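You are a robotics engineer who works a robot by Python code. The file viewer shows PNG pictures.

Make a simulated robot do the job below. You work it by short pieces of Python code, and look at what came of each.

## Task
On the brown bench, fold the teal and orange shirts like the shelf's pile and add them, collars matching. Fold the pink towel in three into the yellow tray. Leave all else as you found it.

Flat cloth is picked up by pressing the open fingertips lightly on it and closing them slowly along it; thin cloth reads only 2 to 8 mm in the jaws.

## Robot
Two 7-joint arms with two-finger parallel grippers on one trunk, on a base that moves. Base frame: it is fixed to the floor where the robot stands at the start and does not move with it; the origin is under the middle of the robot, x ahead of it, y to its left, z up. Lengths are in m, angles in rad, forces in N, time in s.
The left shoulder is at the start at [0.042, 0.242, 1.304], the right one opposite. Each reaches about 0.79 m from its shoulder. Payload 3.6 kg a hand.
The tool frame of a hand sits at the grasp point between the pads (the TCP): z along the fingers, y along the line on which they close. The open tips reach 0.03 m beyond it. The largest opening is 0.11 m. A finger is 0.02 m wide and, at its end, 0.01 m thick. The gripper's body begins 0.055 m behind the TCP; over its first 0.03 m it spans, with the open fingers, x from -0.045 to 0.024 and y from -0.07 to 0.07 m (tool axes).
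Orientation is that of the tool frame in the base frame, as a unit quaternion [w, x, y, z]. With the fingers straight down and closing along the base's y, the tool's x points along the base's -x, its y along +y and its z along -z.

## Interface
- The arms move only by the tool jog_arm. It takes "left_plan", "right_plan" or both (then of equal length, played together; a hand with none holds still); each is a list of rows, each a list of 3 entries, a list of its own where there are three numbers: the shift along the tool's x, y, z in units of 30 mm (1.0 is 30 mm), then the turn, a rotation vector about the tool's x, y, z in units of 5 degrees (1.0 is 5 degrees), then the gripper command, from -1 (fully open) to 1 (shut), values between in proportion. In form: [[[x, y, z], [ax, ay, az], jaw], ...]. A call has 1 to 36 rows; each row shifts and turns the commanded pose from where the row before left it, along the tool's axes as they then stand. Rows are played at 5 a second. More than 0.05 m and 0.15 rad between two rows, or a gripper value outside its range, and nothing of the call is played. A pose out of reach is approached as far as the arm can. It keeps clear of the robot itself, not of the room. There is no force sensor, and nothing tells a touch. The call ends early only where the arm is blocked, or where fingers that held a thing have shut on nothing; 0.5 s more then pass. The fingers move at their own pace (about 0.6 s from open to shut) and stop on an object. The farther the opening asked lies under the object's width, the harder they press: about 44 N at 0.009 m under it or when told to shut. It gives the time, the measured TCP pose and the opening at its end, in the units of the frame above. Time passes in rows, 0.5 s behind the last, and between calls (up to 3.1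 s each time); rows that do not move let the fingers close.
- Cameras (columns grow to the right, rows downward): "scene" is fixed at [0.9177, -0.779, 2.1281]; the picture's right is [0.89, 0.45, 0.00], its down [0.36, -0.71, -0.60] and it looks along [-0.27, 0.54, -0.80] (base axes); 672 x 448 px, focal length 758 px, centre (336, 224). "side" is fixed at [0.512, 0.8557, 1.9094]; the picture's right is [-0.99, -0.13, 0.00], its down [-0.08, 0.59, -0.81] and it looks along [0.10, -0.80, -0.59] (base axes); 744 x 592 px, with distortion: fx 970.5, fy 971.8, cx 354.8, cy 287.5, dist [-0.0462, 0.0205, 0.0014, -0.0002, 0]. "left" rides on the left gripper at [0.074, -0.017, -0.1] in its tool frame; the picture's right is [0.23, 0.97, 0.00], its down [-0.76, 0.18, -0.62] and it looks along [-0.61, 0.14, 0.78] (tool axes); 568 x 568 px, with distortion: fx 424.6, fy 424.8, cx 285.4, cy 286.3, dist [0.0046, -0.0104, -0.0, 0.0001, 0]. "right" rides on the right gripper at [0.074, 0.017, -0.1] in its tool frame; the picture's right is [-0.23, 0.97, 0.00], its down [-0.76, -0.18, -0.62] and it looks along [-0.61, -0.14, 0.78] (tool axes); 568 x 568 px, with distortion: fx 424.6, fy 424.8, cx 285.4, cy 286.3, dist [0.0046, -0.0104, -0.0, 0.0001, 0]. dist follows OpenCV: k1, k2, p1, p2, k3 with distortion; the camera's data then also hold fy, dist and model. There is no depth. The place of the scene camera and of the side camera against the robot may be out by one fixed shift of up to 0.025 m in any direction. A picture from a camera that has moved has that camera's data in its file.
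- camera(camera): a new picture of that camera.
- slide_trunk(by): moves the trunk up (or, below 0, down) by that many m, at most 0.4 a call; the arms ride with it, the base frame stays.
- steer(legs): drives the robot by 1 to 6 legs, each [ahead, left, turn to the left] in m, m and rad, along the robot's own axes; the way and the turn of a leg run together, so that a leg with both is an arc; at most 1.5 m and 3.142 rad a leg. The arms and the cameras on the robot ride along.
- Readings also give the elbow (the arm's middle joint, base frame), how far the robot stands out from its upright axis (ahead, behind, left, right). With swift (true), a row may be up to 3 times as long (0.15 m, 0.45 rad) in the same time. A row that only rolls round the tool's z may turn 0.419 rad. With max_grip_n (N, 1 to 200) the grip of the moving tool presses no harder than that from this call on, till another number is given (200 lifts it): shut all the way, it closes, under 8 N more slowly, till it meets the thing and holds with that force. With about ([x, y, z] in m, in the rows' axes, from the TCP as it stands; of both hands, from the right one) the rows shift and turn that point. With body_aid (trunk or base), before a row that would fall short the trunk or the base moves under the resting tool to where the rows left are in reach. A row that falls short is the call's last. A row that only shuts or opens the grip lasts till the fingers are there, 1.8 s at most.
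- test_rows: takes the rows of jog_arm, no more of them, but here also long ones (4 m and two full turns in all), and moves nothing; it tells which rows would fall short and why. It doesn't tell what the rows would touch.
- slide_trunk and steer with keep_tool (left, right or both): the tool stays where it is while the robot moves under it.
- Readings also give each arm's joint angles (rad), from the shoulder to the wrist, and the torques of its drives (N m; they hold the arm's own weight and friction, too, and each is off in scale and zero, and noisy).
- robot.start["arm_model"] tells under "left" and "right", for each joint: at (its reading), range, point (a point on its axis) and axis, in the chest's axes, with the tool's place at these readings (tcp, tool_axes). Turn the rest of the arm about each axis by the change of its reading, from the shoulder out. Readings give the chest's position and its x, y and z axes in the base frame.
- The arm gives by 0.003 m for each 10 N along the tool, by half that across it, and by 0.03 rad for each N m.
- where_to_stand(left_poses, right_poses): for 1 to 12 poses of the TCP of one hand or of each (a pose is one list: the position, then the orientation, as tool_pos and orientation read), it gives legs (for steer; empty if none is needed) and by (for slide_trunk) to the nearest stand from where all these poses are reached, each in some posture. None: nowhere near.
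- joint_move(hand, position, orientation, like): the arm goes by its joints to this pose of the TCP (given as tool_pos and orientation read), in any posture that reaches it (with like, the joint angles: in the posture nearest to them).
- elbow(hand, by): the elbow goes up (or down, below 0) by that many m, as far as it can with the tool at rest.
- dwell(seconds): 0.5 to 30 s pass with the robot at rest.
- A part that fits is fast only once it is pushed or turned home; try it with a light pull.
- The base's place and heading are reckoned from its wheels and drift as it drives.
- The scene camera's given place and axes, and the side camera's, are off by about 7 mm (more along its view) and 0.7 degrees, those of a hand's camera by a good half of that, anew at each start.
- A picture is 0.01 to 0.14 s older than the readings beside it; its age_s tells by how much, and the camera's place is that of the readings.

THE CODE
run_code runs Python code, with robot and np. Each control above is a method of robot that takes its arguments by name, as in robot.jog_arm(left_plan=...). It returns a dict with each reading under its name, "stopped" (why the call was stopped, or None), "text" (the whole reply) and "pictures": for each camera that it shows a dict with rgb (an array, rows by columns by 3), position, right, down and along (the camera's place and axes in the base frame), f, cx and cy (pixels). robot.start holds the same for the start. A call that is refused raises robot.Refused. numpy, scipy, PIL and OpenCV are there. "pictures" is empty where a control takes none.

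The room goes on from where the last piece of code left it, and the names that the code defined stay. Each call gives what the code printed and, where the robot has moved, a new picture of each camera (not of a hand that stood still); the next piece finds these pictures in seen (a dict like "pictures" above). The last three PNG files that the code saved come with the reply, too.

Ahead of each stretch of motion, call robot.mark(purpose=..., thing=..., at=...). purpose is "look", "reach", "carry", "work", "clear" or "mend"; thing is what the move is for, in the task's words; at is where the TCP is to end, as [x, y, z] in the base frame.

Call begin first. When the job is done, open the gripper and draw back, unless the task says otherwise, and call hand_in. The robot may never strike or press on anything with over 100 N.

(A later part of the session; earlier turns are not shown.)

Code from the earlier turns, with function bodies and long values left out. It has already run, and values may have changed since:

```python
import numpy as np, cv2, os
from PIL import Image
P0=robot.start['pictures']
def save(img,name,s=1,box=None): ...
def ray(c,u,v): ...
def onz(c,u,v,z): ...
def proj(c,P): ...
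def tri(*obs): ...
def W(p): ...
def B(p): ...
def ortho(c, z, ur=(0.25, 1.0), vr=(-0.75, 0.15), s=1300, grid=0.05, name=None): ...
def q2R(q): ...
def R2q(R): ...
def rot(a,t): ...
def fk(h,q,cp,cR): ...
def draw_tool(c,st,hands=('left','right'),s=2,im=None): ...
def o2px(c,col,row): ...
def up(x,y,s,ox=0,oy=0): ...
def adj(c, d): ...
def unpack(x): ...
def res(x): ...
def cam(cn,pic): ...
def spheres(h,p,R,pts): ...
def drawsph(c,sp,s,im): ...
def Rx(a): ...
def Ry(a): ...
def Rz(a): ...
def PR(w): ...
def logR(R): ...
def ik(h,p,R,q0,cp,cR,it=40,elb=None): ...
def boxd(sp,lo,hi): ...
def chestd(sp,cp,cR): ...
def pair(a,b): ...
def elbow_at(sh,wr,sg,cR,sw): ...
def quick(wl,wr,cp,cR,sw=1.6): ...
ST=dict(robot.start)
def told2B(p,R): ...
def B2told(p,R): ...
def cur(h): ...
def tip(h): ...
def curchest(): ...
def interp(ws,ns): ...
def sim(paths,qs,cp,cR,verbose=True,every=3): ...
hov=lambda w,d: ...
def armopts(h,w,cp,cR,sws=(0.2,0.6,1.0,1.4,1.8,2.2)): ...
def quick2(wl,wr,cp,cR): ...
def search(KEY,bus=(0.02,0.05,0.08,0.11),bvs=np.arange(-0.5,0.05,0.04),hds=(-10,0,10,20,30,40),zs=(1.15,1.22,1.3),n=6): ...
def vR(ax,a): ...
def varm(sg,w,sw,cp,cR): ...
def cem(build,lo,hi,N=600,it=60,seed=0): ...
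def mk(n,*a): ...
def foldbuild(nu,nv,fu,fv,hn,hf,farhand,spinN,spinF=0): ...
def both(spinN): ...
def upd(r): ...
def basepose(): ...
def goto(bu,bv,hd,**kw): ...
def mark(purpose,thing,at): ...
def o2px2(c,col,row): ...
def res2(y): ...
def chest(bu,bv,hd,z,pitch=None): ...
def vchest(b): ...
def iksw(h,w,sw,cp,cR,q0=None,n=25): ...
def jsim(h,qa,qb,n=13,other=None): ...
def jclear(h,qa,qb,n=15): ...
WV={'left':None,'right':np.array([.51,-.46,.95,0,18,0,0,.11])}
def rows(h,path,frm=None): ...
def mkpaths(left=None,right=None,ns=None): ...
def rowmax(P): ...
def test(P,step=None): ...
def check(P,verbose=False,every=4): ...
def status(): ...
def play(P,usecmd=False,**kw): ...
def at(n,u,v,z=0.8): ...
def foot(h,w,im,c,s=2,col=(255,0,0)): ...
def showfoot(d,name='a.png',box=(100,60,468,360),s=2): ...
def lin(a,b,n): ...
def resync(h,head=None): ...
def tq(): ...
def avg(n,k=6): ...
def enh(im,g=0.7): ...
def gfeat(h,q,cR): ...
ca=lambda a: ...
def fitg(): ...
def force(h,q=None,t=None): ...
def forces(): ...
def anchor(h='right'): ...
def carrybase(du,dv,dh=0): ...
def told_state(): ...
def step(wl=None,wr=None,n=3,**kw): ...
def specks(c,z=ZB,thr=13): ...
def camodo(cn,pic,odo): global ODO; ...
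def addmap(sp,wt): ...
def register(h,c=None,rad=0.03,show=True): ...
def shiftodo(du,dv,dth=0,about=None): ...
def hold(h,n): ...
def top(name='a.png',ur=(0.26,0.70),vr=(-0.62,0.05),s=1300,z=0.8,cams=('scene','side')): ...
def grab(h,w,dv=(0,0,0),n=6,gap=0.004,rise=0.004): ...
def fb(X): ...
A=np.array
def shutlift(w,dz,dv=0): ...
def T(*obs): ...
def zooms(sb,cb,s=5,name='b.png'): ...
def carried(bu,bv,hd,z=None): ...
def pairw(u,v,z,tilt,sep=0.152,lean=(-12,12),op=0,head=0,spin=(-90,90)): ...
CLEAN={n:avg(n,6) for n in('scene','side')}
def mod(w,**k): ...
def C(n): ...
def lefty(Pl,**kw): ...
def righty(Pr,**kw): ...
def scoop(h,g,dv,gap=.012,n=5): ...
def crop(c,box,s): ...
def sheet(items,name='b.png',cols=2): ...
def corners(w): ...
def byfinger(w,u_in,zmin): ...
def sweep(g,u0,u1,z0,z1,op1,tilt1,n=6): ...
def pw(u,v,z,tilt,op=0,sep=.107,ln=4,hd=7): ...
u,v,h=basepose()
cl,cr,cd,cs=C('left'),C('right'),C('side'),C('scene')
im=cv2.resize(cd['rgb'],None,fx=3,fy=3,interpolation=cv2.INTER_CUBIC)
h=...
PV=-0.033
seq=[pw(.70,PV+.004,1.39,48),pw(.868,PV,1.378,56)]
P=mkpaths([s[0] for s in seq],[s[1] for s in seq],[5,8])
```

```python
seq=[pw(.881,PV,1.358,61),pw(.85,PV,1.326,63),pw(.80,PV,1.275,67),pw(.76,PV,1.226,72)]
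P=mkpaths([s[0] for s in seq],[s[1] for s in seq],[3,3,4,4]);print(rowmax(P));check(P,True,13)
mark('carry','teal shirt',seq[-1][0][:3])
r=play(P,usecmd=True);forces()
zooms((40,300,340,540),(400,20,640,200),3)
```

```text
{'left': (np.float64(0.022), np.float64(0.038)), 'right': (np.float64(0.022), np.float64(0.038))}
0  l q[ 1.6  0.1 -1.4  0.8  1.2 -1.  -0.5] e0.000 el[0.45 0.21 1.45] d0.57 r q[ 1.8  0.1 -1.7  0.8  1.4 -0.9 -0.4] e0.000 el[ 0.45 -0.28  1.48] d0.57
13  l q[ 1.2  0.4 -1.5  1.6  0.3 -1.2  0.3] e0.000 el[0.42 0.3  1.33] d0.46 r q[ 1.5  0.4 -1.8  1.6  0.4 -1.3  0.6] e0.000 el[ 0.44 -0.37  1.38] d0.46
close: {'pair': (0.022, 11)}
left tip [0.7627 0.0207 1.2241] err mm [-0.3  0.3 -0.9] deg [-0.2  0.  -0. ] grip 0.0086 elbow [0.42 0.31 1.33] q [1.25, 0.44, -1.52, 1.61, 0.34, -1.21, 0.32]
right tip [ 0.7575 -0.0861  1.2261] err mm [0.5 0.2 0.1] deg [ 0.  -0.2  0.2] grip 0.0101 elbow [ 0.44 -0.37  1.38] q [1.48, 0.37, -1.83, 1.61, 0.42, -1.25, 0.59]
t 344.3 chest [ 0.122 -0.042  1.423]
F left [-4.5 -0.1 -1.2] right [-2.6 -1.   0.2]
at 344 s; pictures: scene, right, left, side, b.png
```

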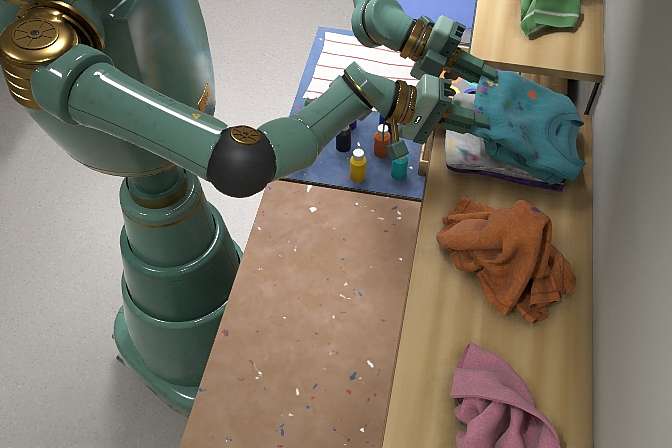

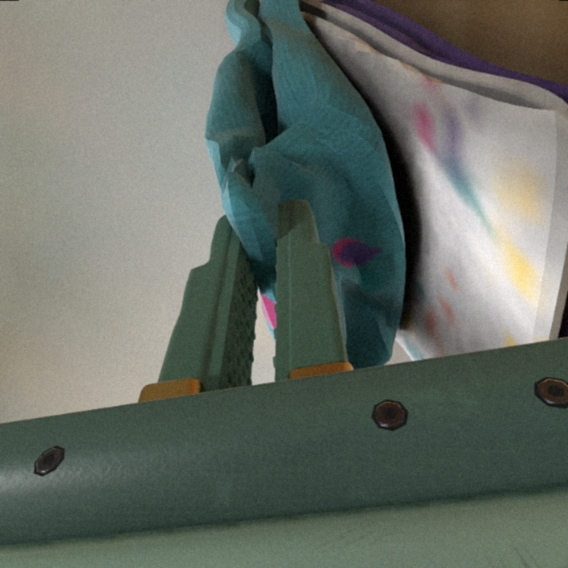

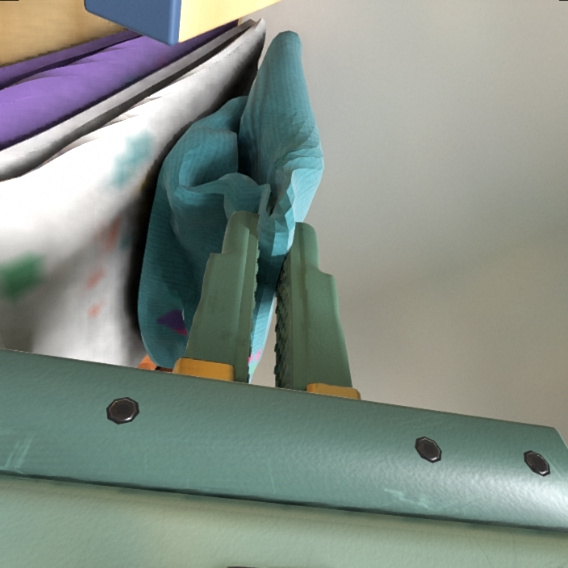

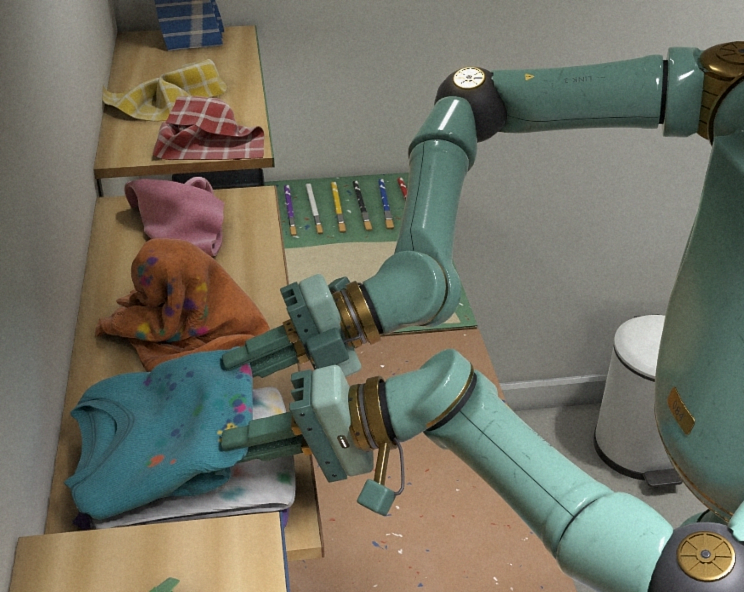

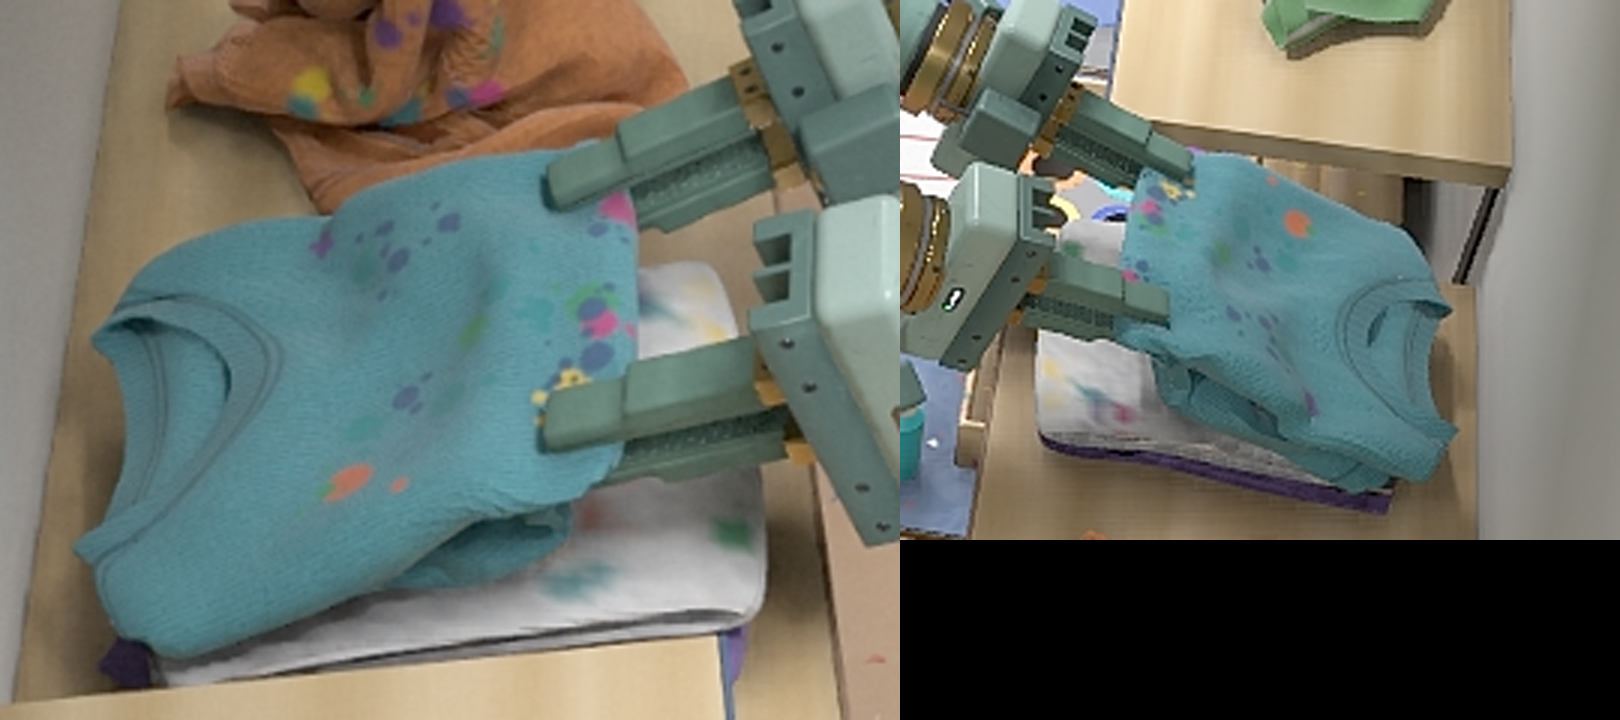

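```python
seq=[pw(.738,PV,1.206,75),pw(.722,PV,1.188,77)]
P=mkpaths([s[0] for s in seq],[s[1] for s in seq],[2,3]);check(P,True,13)
mark('carry','teal shirt',seq[-1][0][:3])
r=play(P,usecmd=True);forces()
ims=[ortho(C(n),1.192,(0.64,0.96),(-0.20,0.12),2000,grid=.02) for n in('scene','side')]
Image.fromarray(np.hstack(ims)).save('a.png')
```

```text
0  l q[ 1.2  0.4 -1.5  1.6  0.3 -1.2  0.4] e0.000 el[0.42 0.31 1.32] d0.45 r q[ 1.4  0.4 -1.8  1.6  0.4 -1.3  0.6] e0.000 el[ 0.44 -0.37  1.37] d0.45
4  l q[ 1.1  0.5 -1.5  1.7  0.1 -1.3  0.5] e0.000 el[0.4  0.31 1.29] d0.44 r q[ 1.3  0.4 -1.9  1.7  0.2 -1.4  0.8] e0.000 el[ 0.43 -0.38  1.34] d0.44
close: {'pair': (0.022, 4), ('left', 'shelf'): (0.05, 4)}
left tip [0.7254 0.0206 1.1867] err mm [ 0.4  0.2 -0.2] deg [-0.   0.  -0.1] grip 0.0086 elbow [0.4  0.31 1.29] q [1.11, 0.46, -1.56, 1.7, 0.1, -1.3, 0.48]
right tip [ 0.7195 -0.086   1.188 ] err mm [ 0.5  0.3 -0.1] deg [ 0.1 -0.2  0.2] grip 0.0101 elbow [ 0.43 -0.38  1.34] q [1.33, 0.39, -1.85, 1.69, 0.22, -1.41, 0.75]
t 345.8 chest [ 0.122 -0.042  1.423]
F left [-5.2  1.1 -1. ] right [-0.8 -0.  -0.5]
at 346 s; pictures: scene, right, left, side, a.png
```

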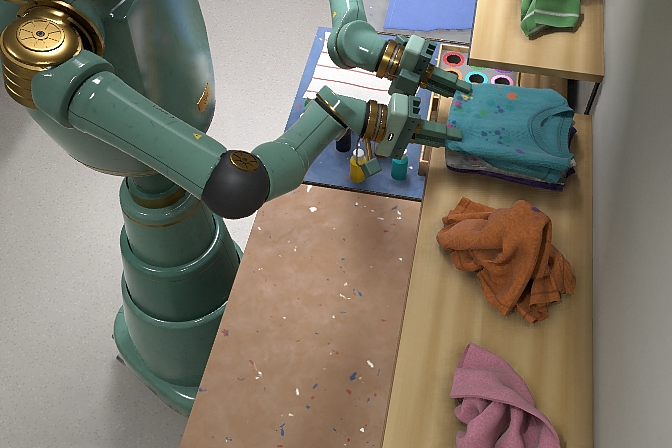

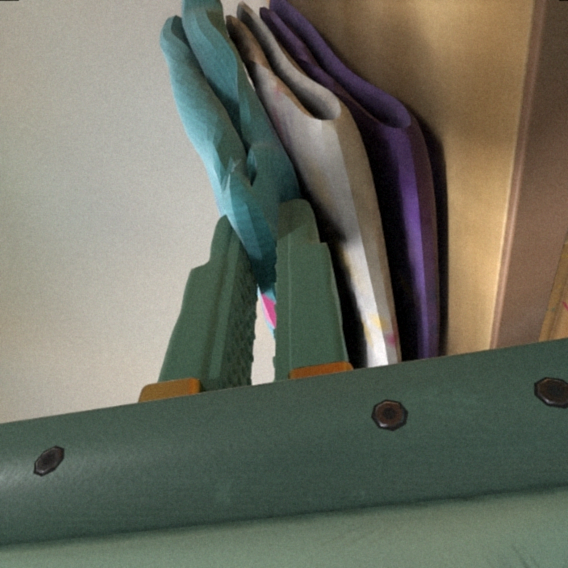

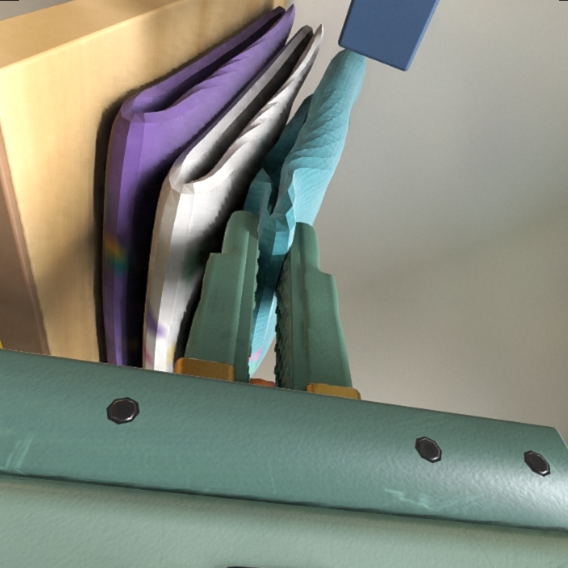

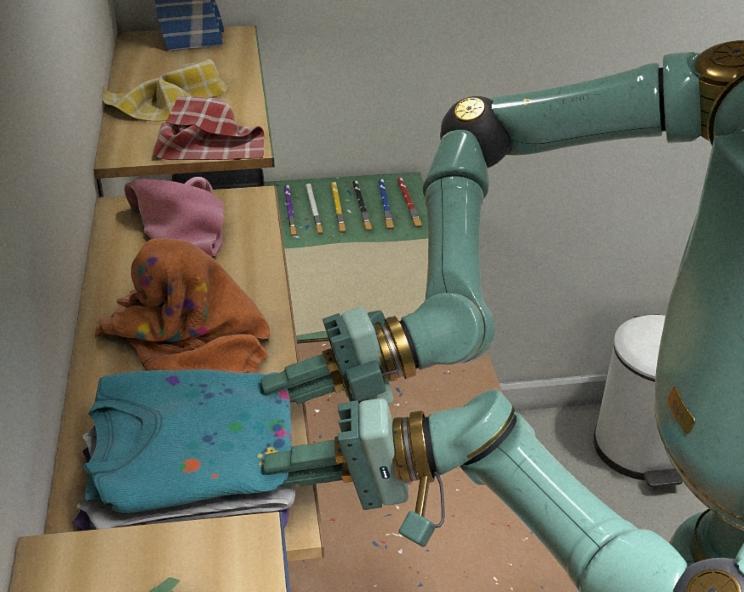

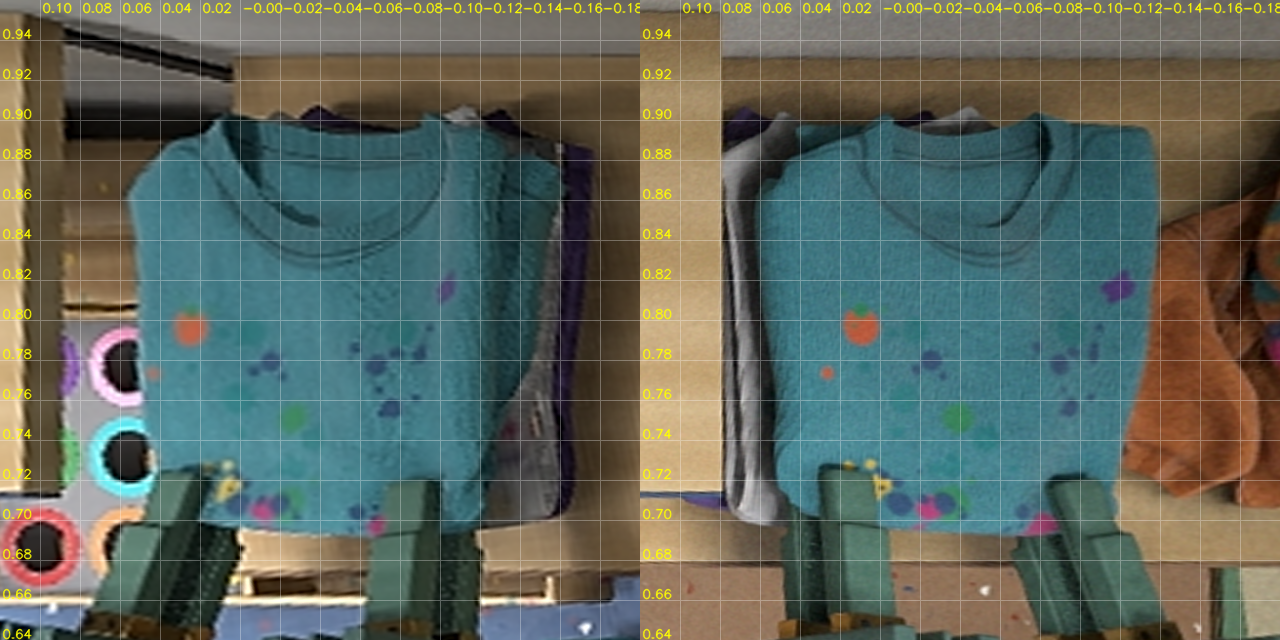

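```python
l0,r0=WV['left'].copy(),WV['right'].copy()
Lw=[mod(l0,op=.03,dz=.0085,du=.001),mod(l0,op=.032,dz=.009,du=-.04,dv=.004,tilt=80),mod(l0,op=.034,dz=.025,du=-.085,dv=.018,tilt=76)]
Rw=[mod(r0,op=.03,dz=.0075,du=.001),mod(r0,op=.032,dz=.008,du=-.04,dv=-.004,tilt=80),mod(r0,op=.034,dz=.025,du=-.085,dv=-.018,tilt=76)]
P=mkpaths(Lw,Rw,[3,5,3]);check(P)
mark('clear','teal shirt',Lw[-1][:3])
r=play(P,usecmd=True)
ims=[ortho(C(n),1.192,(0.64,0.96),(-0.20,0.12),2000,grid=.02) for n in('scene','side')]
Image.fromarray(np.hstack(ims)).save('a.png')
```

```text
close: {'pair': (0.022, 3)}
left tip [0.6402 0.0393 1.2112] err mm [ 0.2  0.8 -0.7] deg [-0.3  0.1  0.1] grip 0.0328 elbow [0.37 0.35 1.28] q [1.03, 0.6, -1.51, 2.09, 0.2, -1.6, 0.49]
right tip [ 0.6347 -0.1038  1.2129] err mm [ 0.7  0.7 -0.1] deg [ 0.1 -0.1 -0. ] grip 0.0335 elbow [ 0.41 -0.42  1.33] q [1.28, 0.52, -1.79, 2.08, 0.34, -1.74, 0.77]
t 348.6 chest [ 0.122 -0.042  1.424]
at 349 s; pictures: scene, right, left, side, a.png
```

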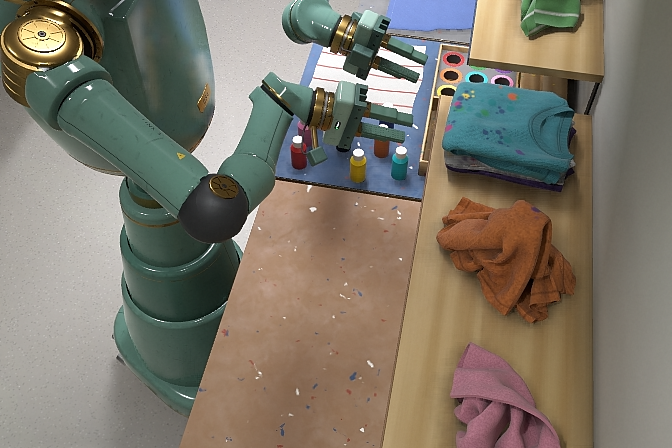

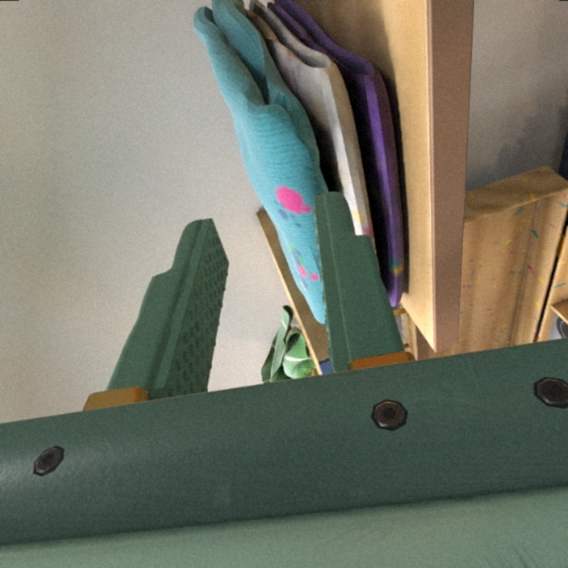

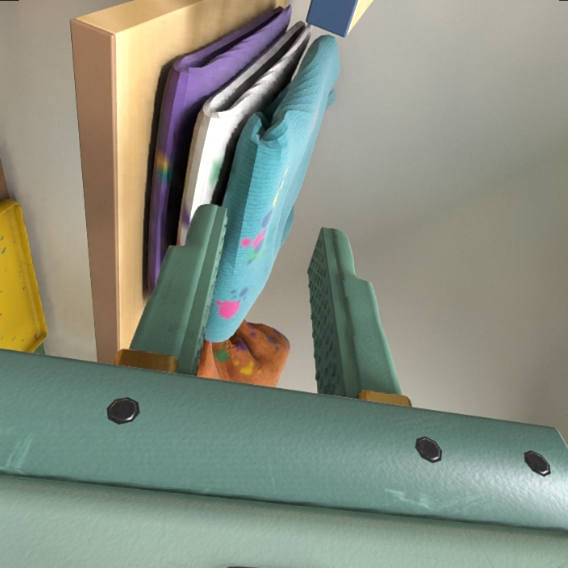

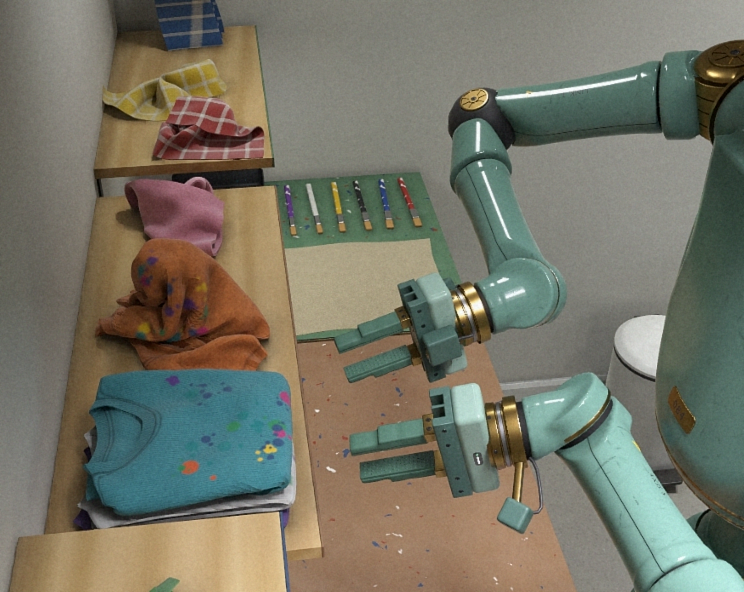

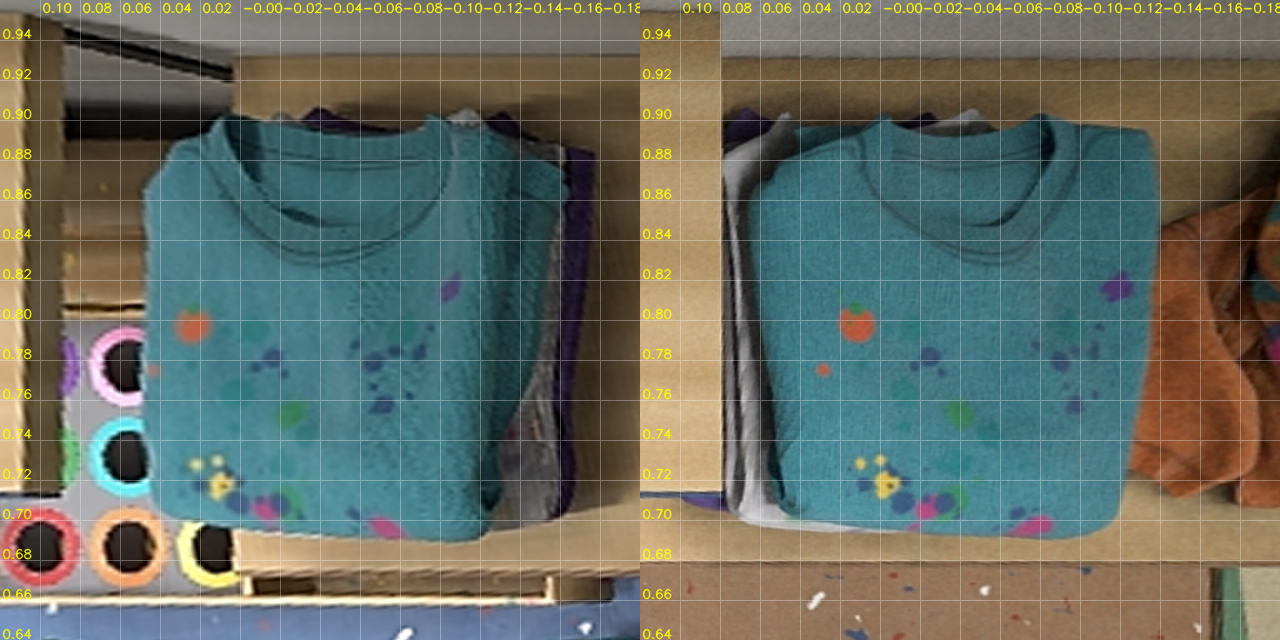

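```python
def Cavg(n,k=8):
    c=C(n);c['rgb']=avg(n,k);return c
cs,cd=Cavg('scene',12),Cavg('side',12)
Image.fromarray(crop(cs,(425,185,590,335),9)).save('a.png')
Image.fromarray(crop(cd,(85,228,280,385),8)).save('b.png')
c0d=cam('side',P0['side']);c0d['rgb']=CLEAN['side']
Image.fromarray(crop(c0d,(85,228,280,392),8)).save('c.png')
```

```text
at 349 s; pictures: a.png, b.png, c.png
```

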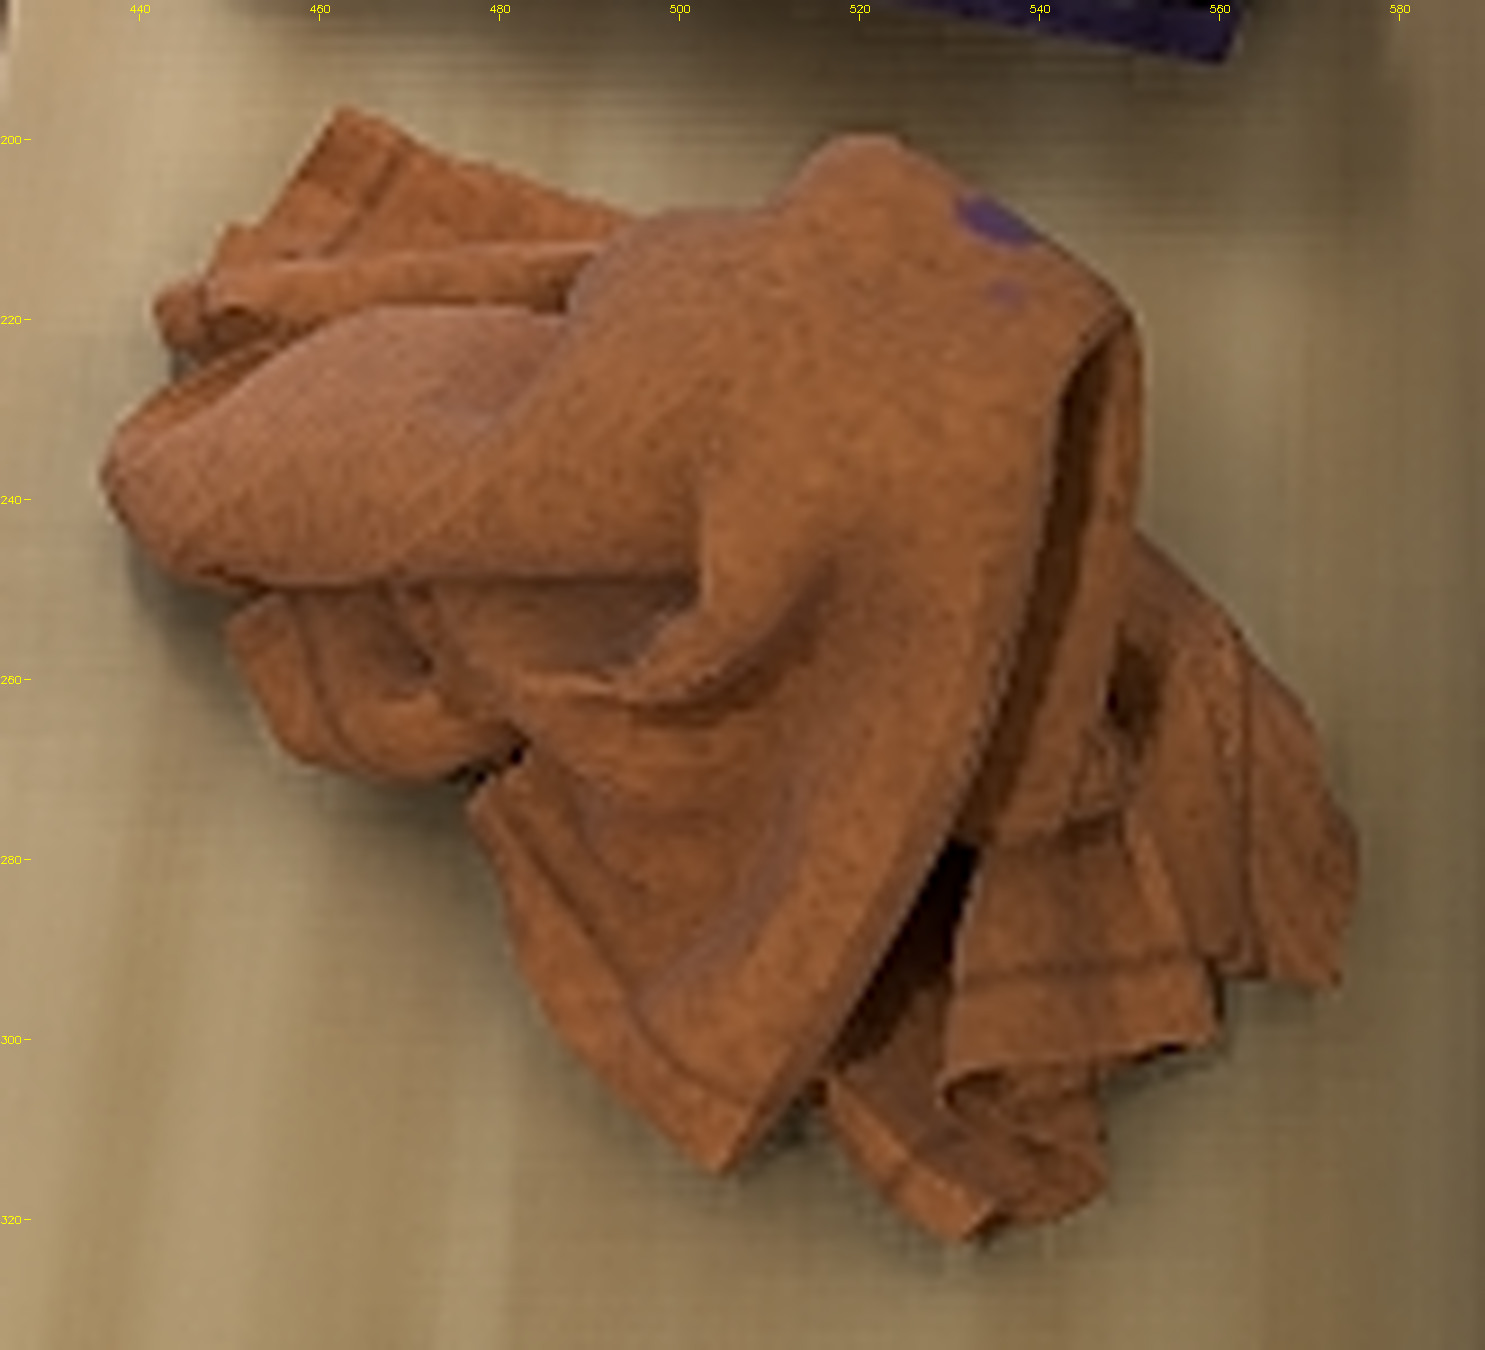

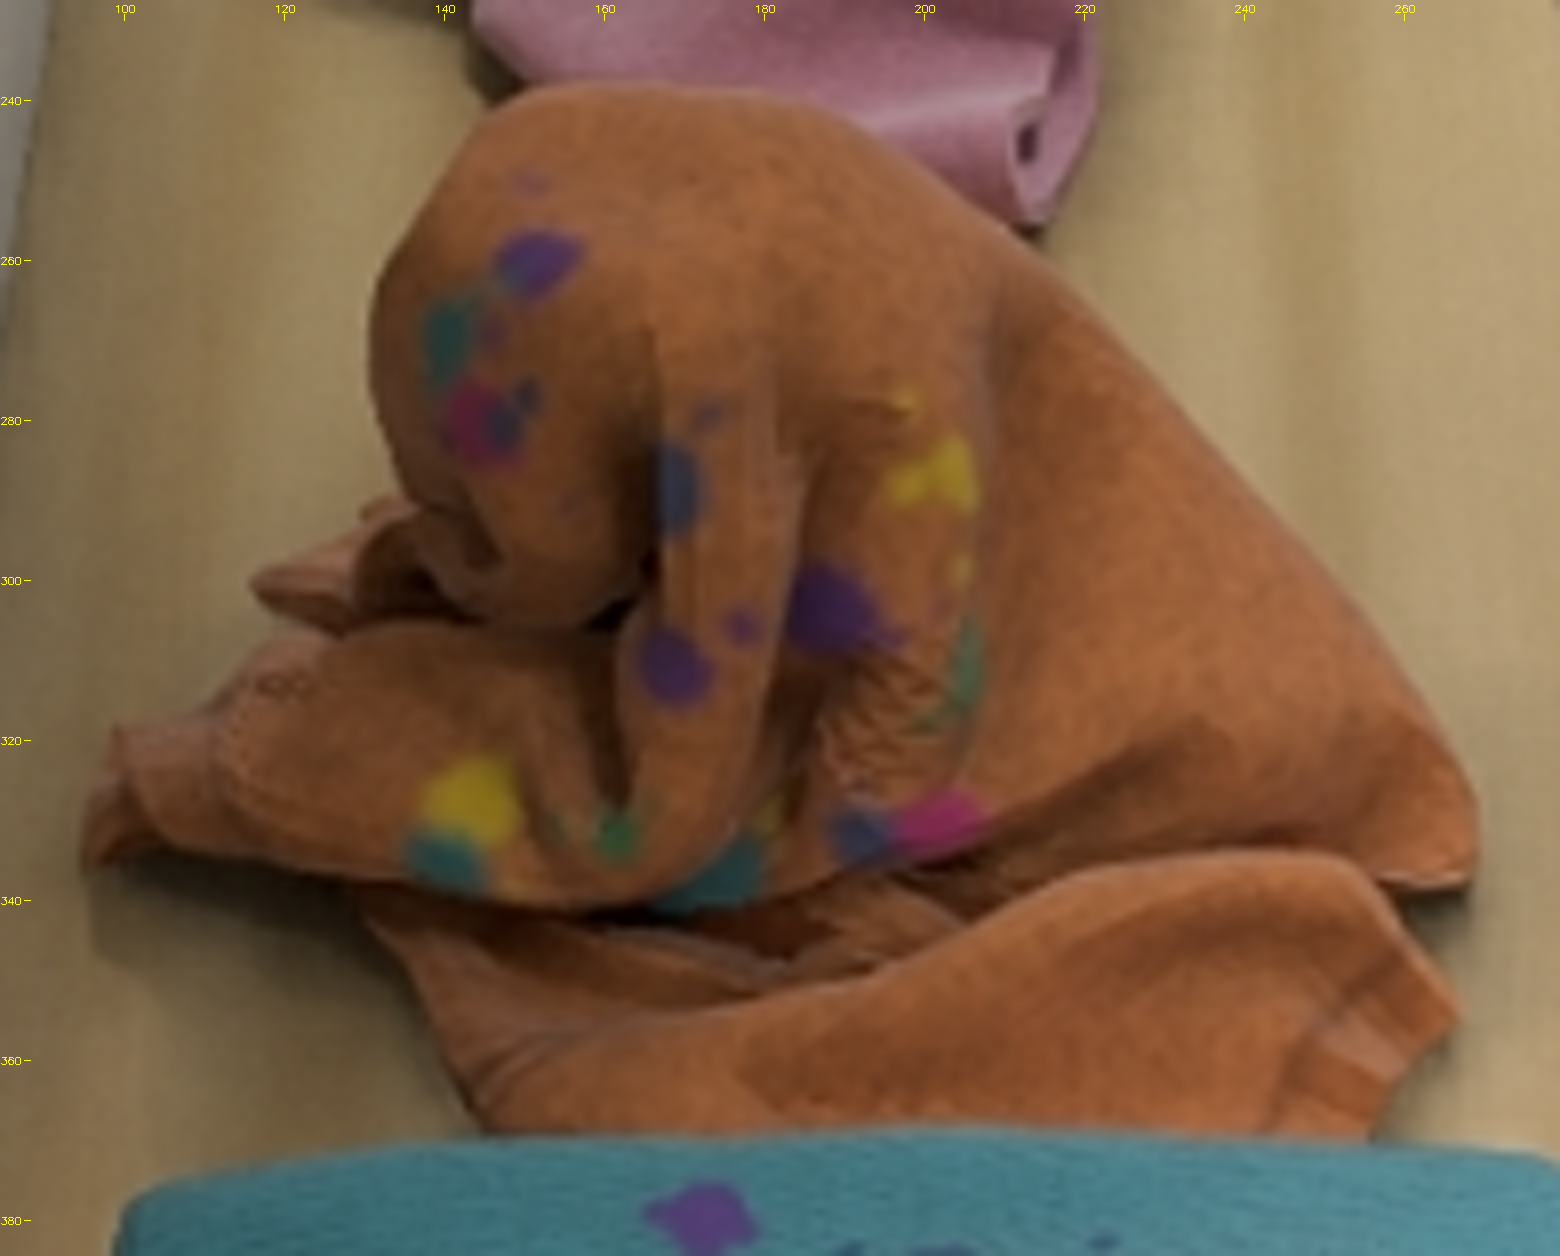

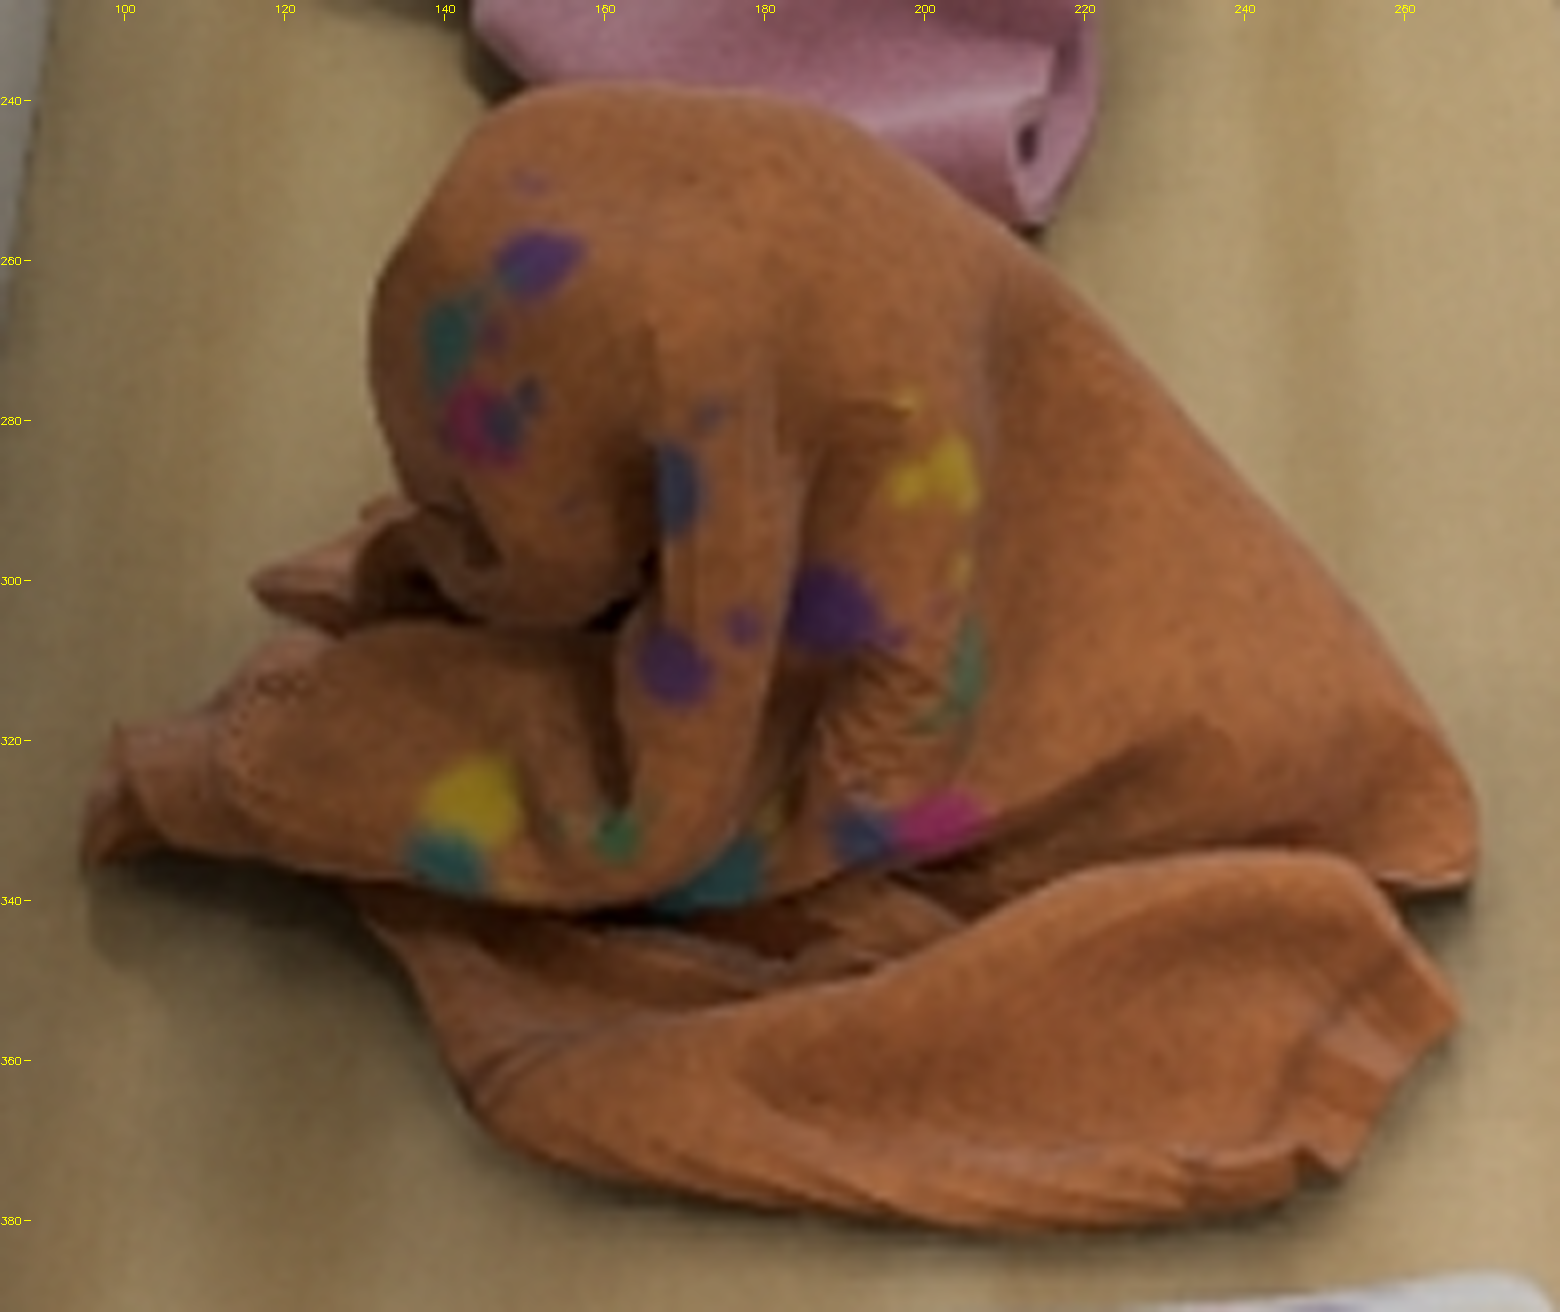

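```python
for n,p in dict(tri_tip=(505,314),flapL=(477,275),cuffL=(463,197),cuffL2=(442,221),piece=(452,255),seamhem=(562,293),hem2a=(560,300),hem2b=(530,305),low=(532,322)).items():
    print(n,B(onz(cs,*p,1.132)).round(3),B(onz(cs,*p,1.16)).round(3))
mark('reach','orange shirt',[.72,-.40,1.30])
u,v,h=basepose();r=carrybase(0.09-u,-0.285-v,-h)
for h in WV: resync(h)
Lw=[A([.62,-.17,1.29,-60,60,-4,-5,.04]),A([.66,-.17,1.31,-25,42,-8,-5,.04])]
Rw=[A([.65,-.375,1.29,60,60,4,5,.04]),A([.75,-.39,1.29,25,35,8,5,.04])]
P=mkpaths(Lw,Rw,[6,7]);print(rowmax(P));check(P,True,6)
```

```text
tri_tip [ 0.821 -0.379  1.132] [ 0.817 -0.396  1.16 ]
flapL [ 0.774 -0.318  1.132] [ 0.772 -0.337  1.16 ]
cuffL [ 0.738 -0.168  1.132] [ 0.737 -0.191  1.16 ]
cuffL2 [ 0.71  -0.224  1.132] [ 0.709 -0.246  1.16 ]
piece [ 0.733 -0.288  1.132] [ 0.731 -0.308  1.16 ]
seamhem [ 0.904 -0.325  1.132] [ 0.897 -0.344  1.16 ]
hem2a [ 0.901 -0.338  1.132] [ 0.895 -0.356  1.16 ]
hem2b [ 0.857 -0.356  1.132] [ 0.852 -0.374  1.16 ]
low [ 0.861 -0.384  1.132] [ 0.856 -0.401  1.16 ]
base [ 0.091 -0.291  0.167]
{'left': (np.float64(0.022), np.float64(0.14)), 'right': (np.float64(0.023), np.float64(0.151))}
0  l q[ 1.   0.6 -1.5  2.1  0.2 -1.6  0.5] e0.000 el[0.35 0.11 1.28] d0.35 r q[ 1.3  0.5 -1.8  2.1  0.4 -1.7  0.8] e0.000 el[ 0.39 -0.67  1.34] d0.35
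6  l q[ 1.1  0.6 -1.1  2.2  1.  -1.8  0.8] e0.000 el[0.36 0.11 1.31] d0.34 r q[ 1.4  0.6 -1.4  1.9  1.  -1.6  0.9] e0.000 el[ 0.39 -0.68  1.38] d0.39
12  l q[ 1.2  0.5 -0.9  1.8  1.4 -1.9  1.1] e0.000 el[0.39 0.08 1.33] d0.41 r q[ 1.5  0.4 -1.2  1.2  1.5 -1.5  0.8] e0.000 el[ 0.42 -0.62  1.4 ] d0.52
close: {'pair': (0.061, 0)}
at 351 s; pictures: scene, right, left, side
```

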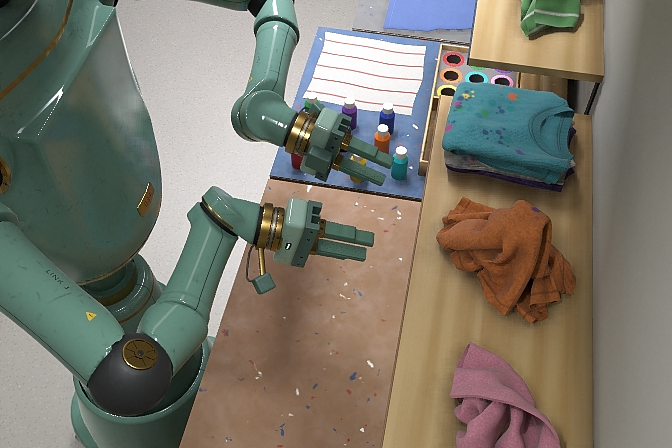

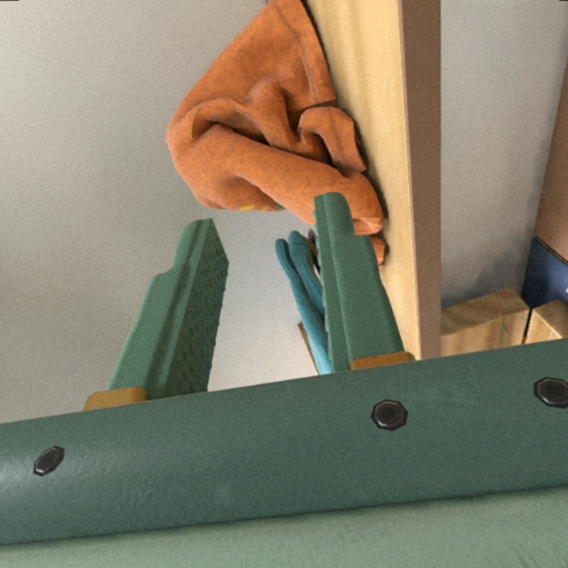

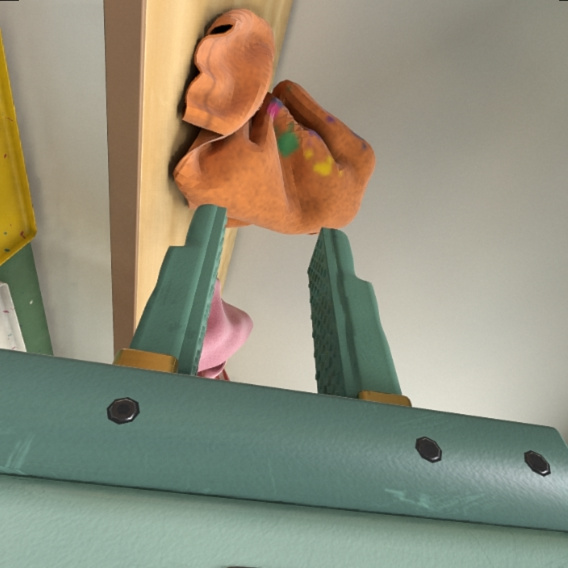

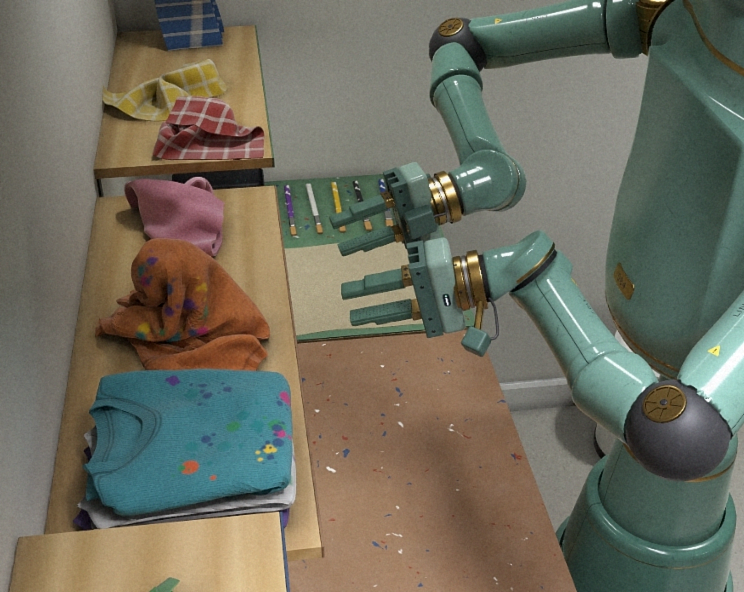

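```python
print(WV); status()
```

```text
{'left': array([  0.61554355,  -0.21108582,   1.21074094, -90.84322519,  75.93923871,  -5.15327427,  -6.77081688,   0.034     ]), 'right': array([ 0.60975668, -0.35405024,  1.21269325, 88.74697935, 76.08342648,  2.78432878,  7.22918312,  0.034     ])}
left tip [ 0.6155 -0.2111  1.2107] err mm [-0.  0. -0.] deg [0. 0. 0.] grip 0.0328 elbow [0.35 0.1  1.28] q [1.03, 0.6, -1.51, 2.09, 0.2, -1.6, 0.49]
right tip [ 0.6098 -0.3541  1.2127] err mm [0. 0. 0.] deg [0. 0. 0.] grip 0.0335 elbow [ 0.39 -0.67  1.33] q [1.28, 0.52, -1.79, 2.08, 0.33, -1.74, 0.77]
t 350.8 chest [ 0.097 -0.291  1.424]
at 351 s; pictures: none, as the robot has not moved
```

```python
cs={n:Cavg(n,5) for n in('scene','side','left','right')}
for n in cs: print(n,B(cs[n]['position']).round(3))
Image.fromarray(np.hstack([np.pad(enh(cs['scene']['rgb'],0.9),((0,144),(0,0),(0,0))),enh(cs['side']['rgb'],0.9)])).save('a.png')
Image.fromarray(np.hstack([enh(cs['left']['rgb'],0.9),enh(cs['right']['rgb'],0.9)])).save('b.png')
ims=[]
for n in('scene','side'):
    c=dict(cs[n]);c['rgb']=enh(c['rgb'],0.9);ims.append(ortho(c,1.135,ur=(0.64,0.96),vr=(-0.68,0.1),s=1700))
Image.fromarray(np.vstack(ims)).save('c.png')
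```

```text
scene [ 0.685 -0.982  2.115]
side [0.73  0.69  1.905]
left [ 0.496 -0.112  1.225]
right [ 0.49  -0.443  1.216]
at 351 s; pictures: a.png, b.png, c.png
```

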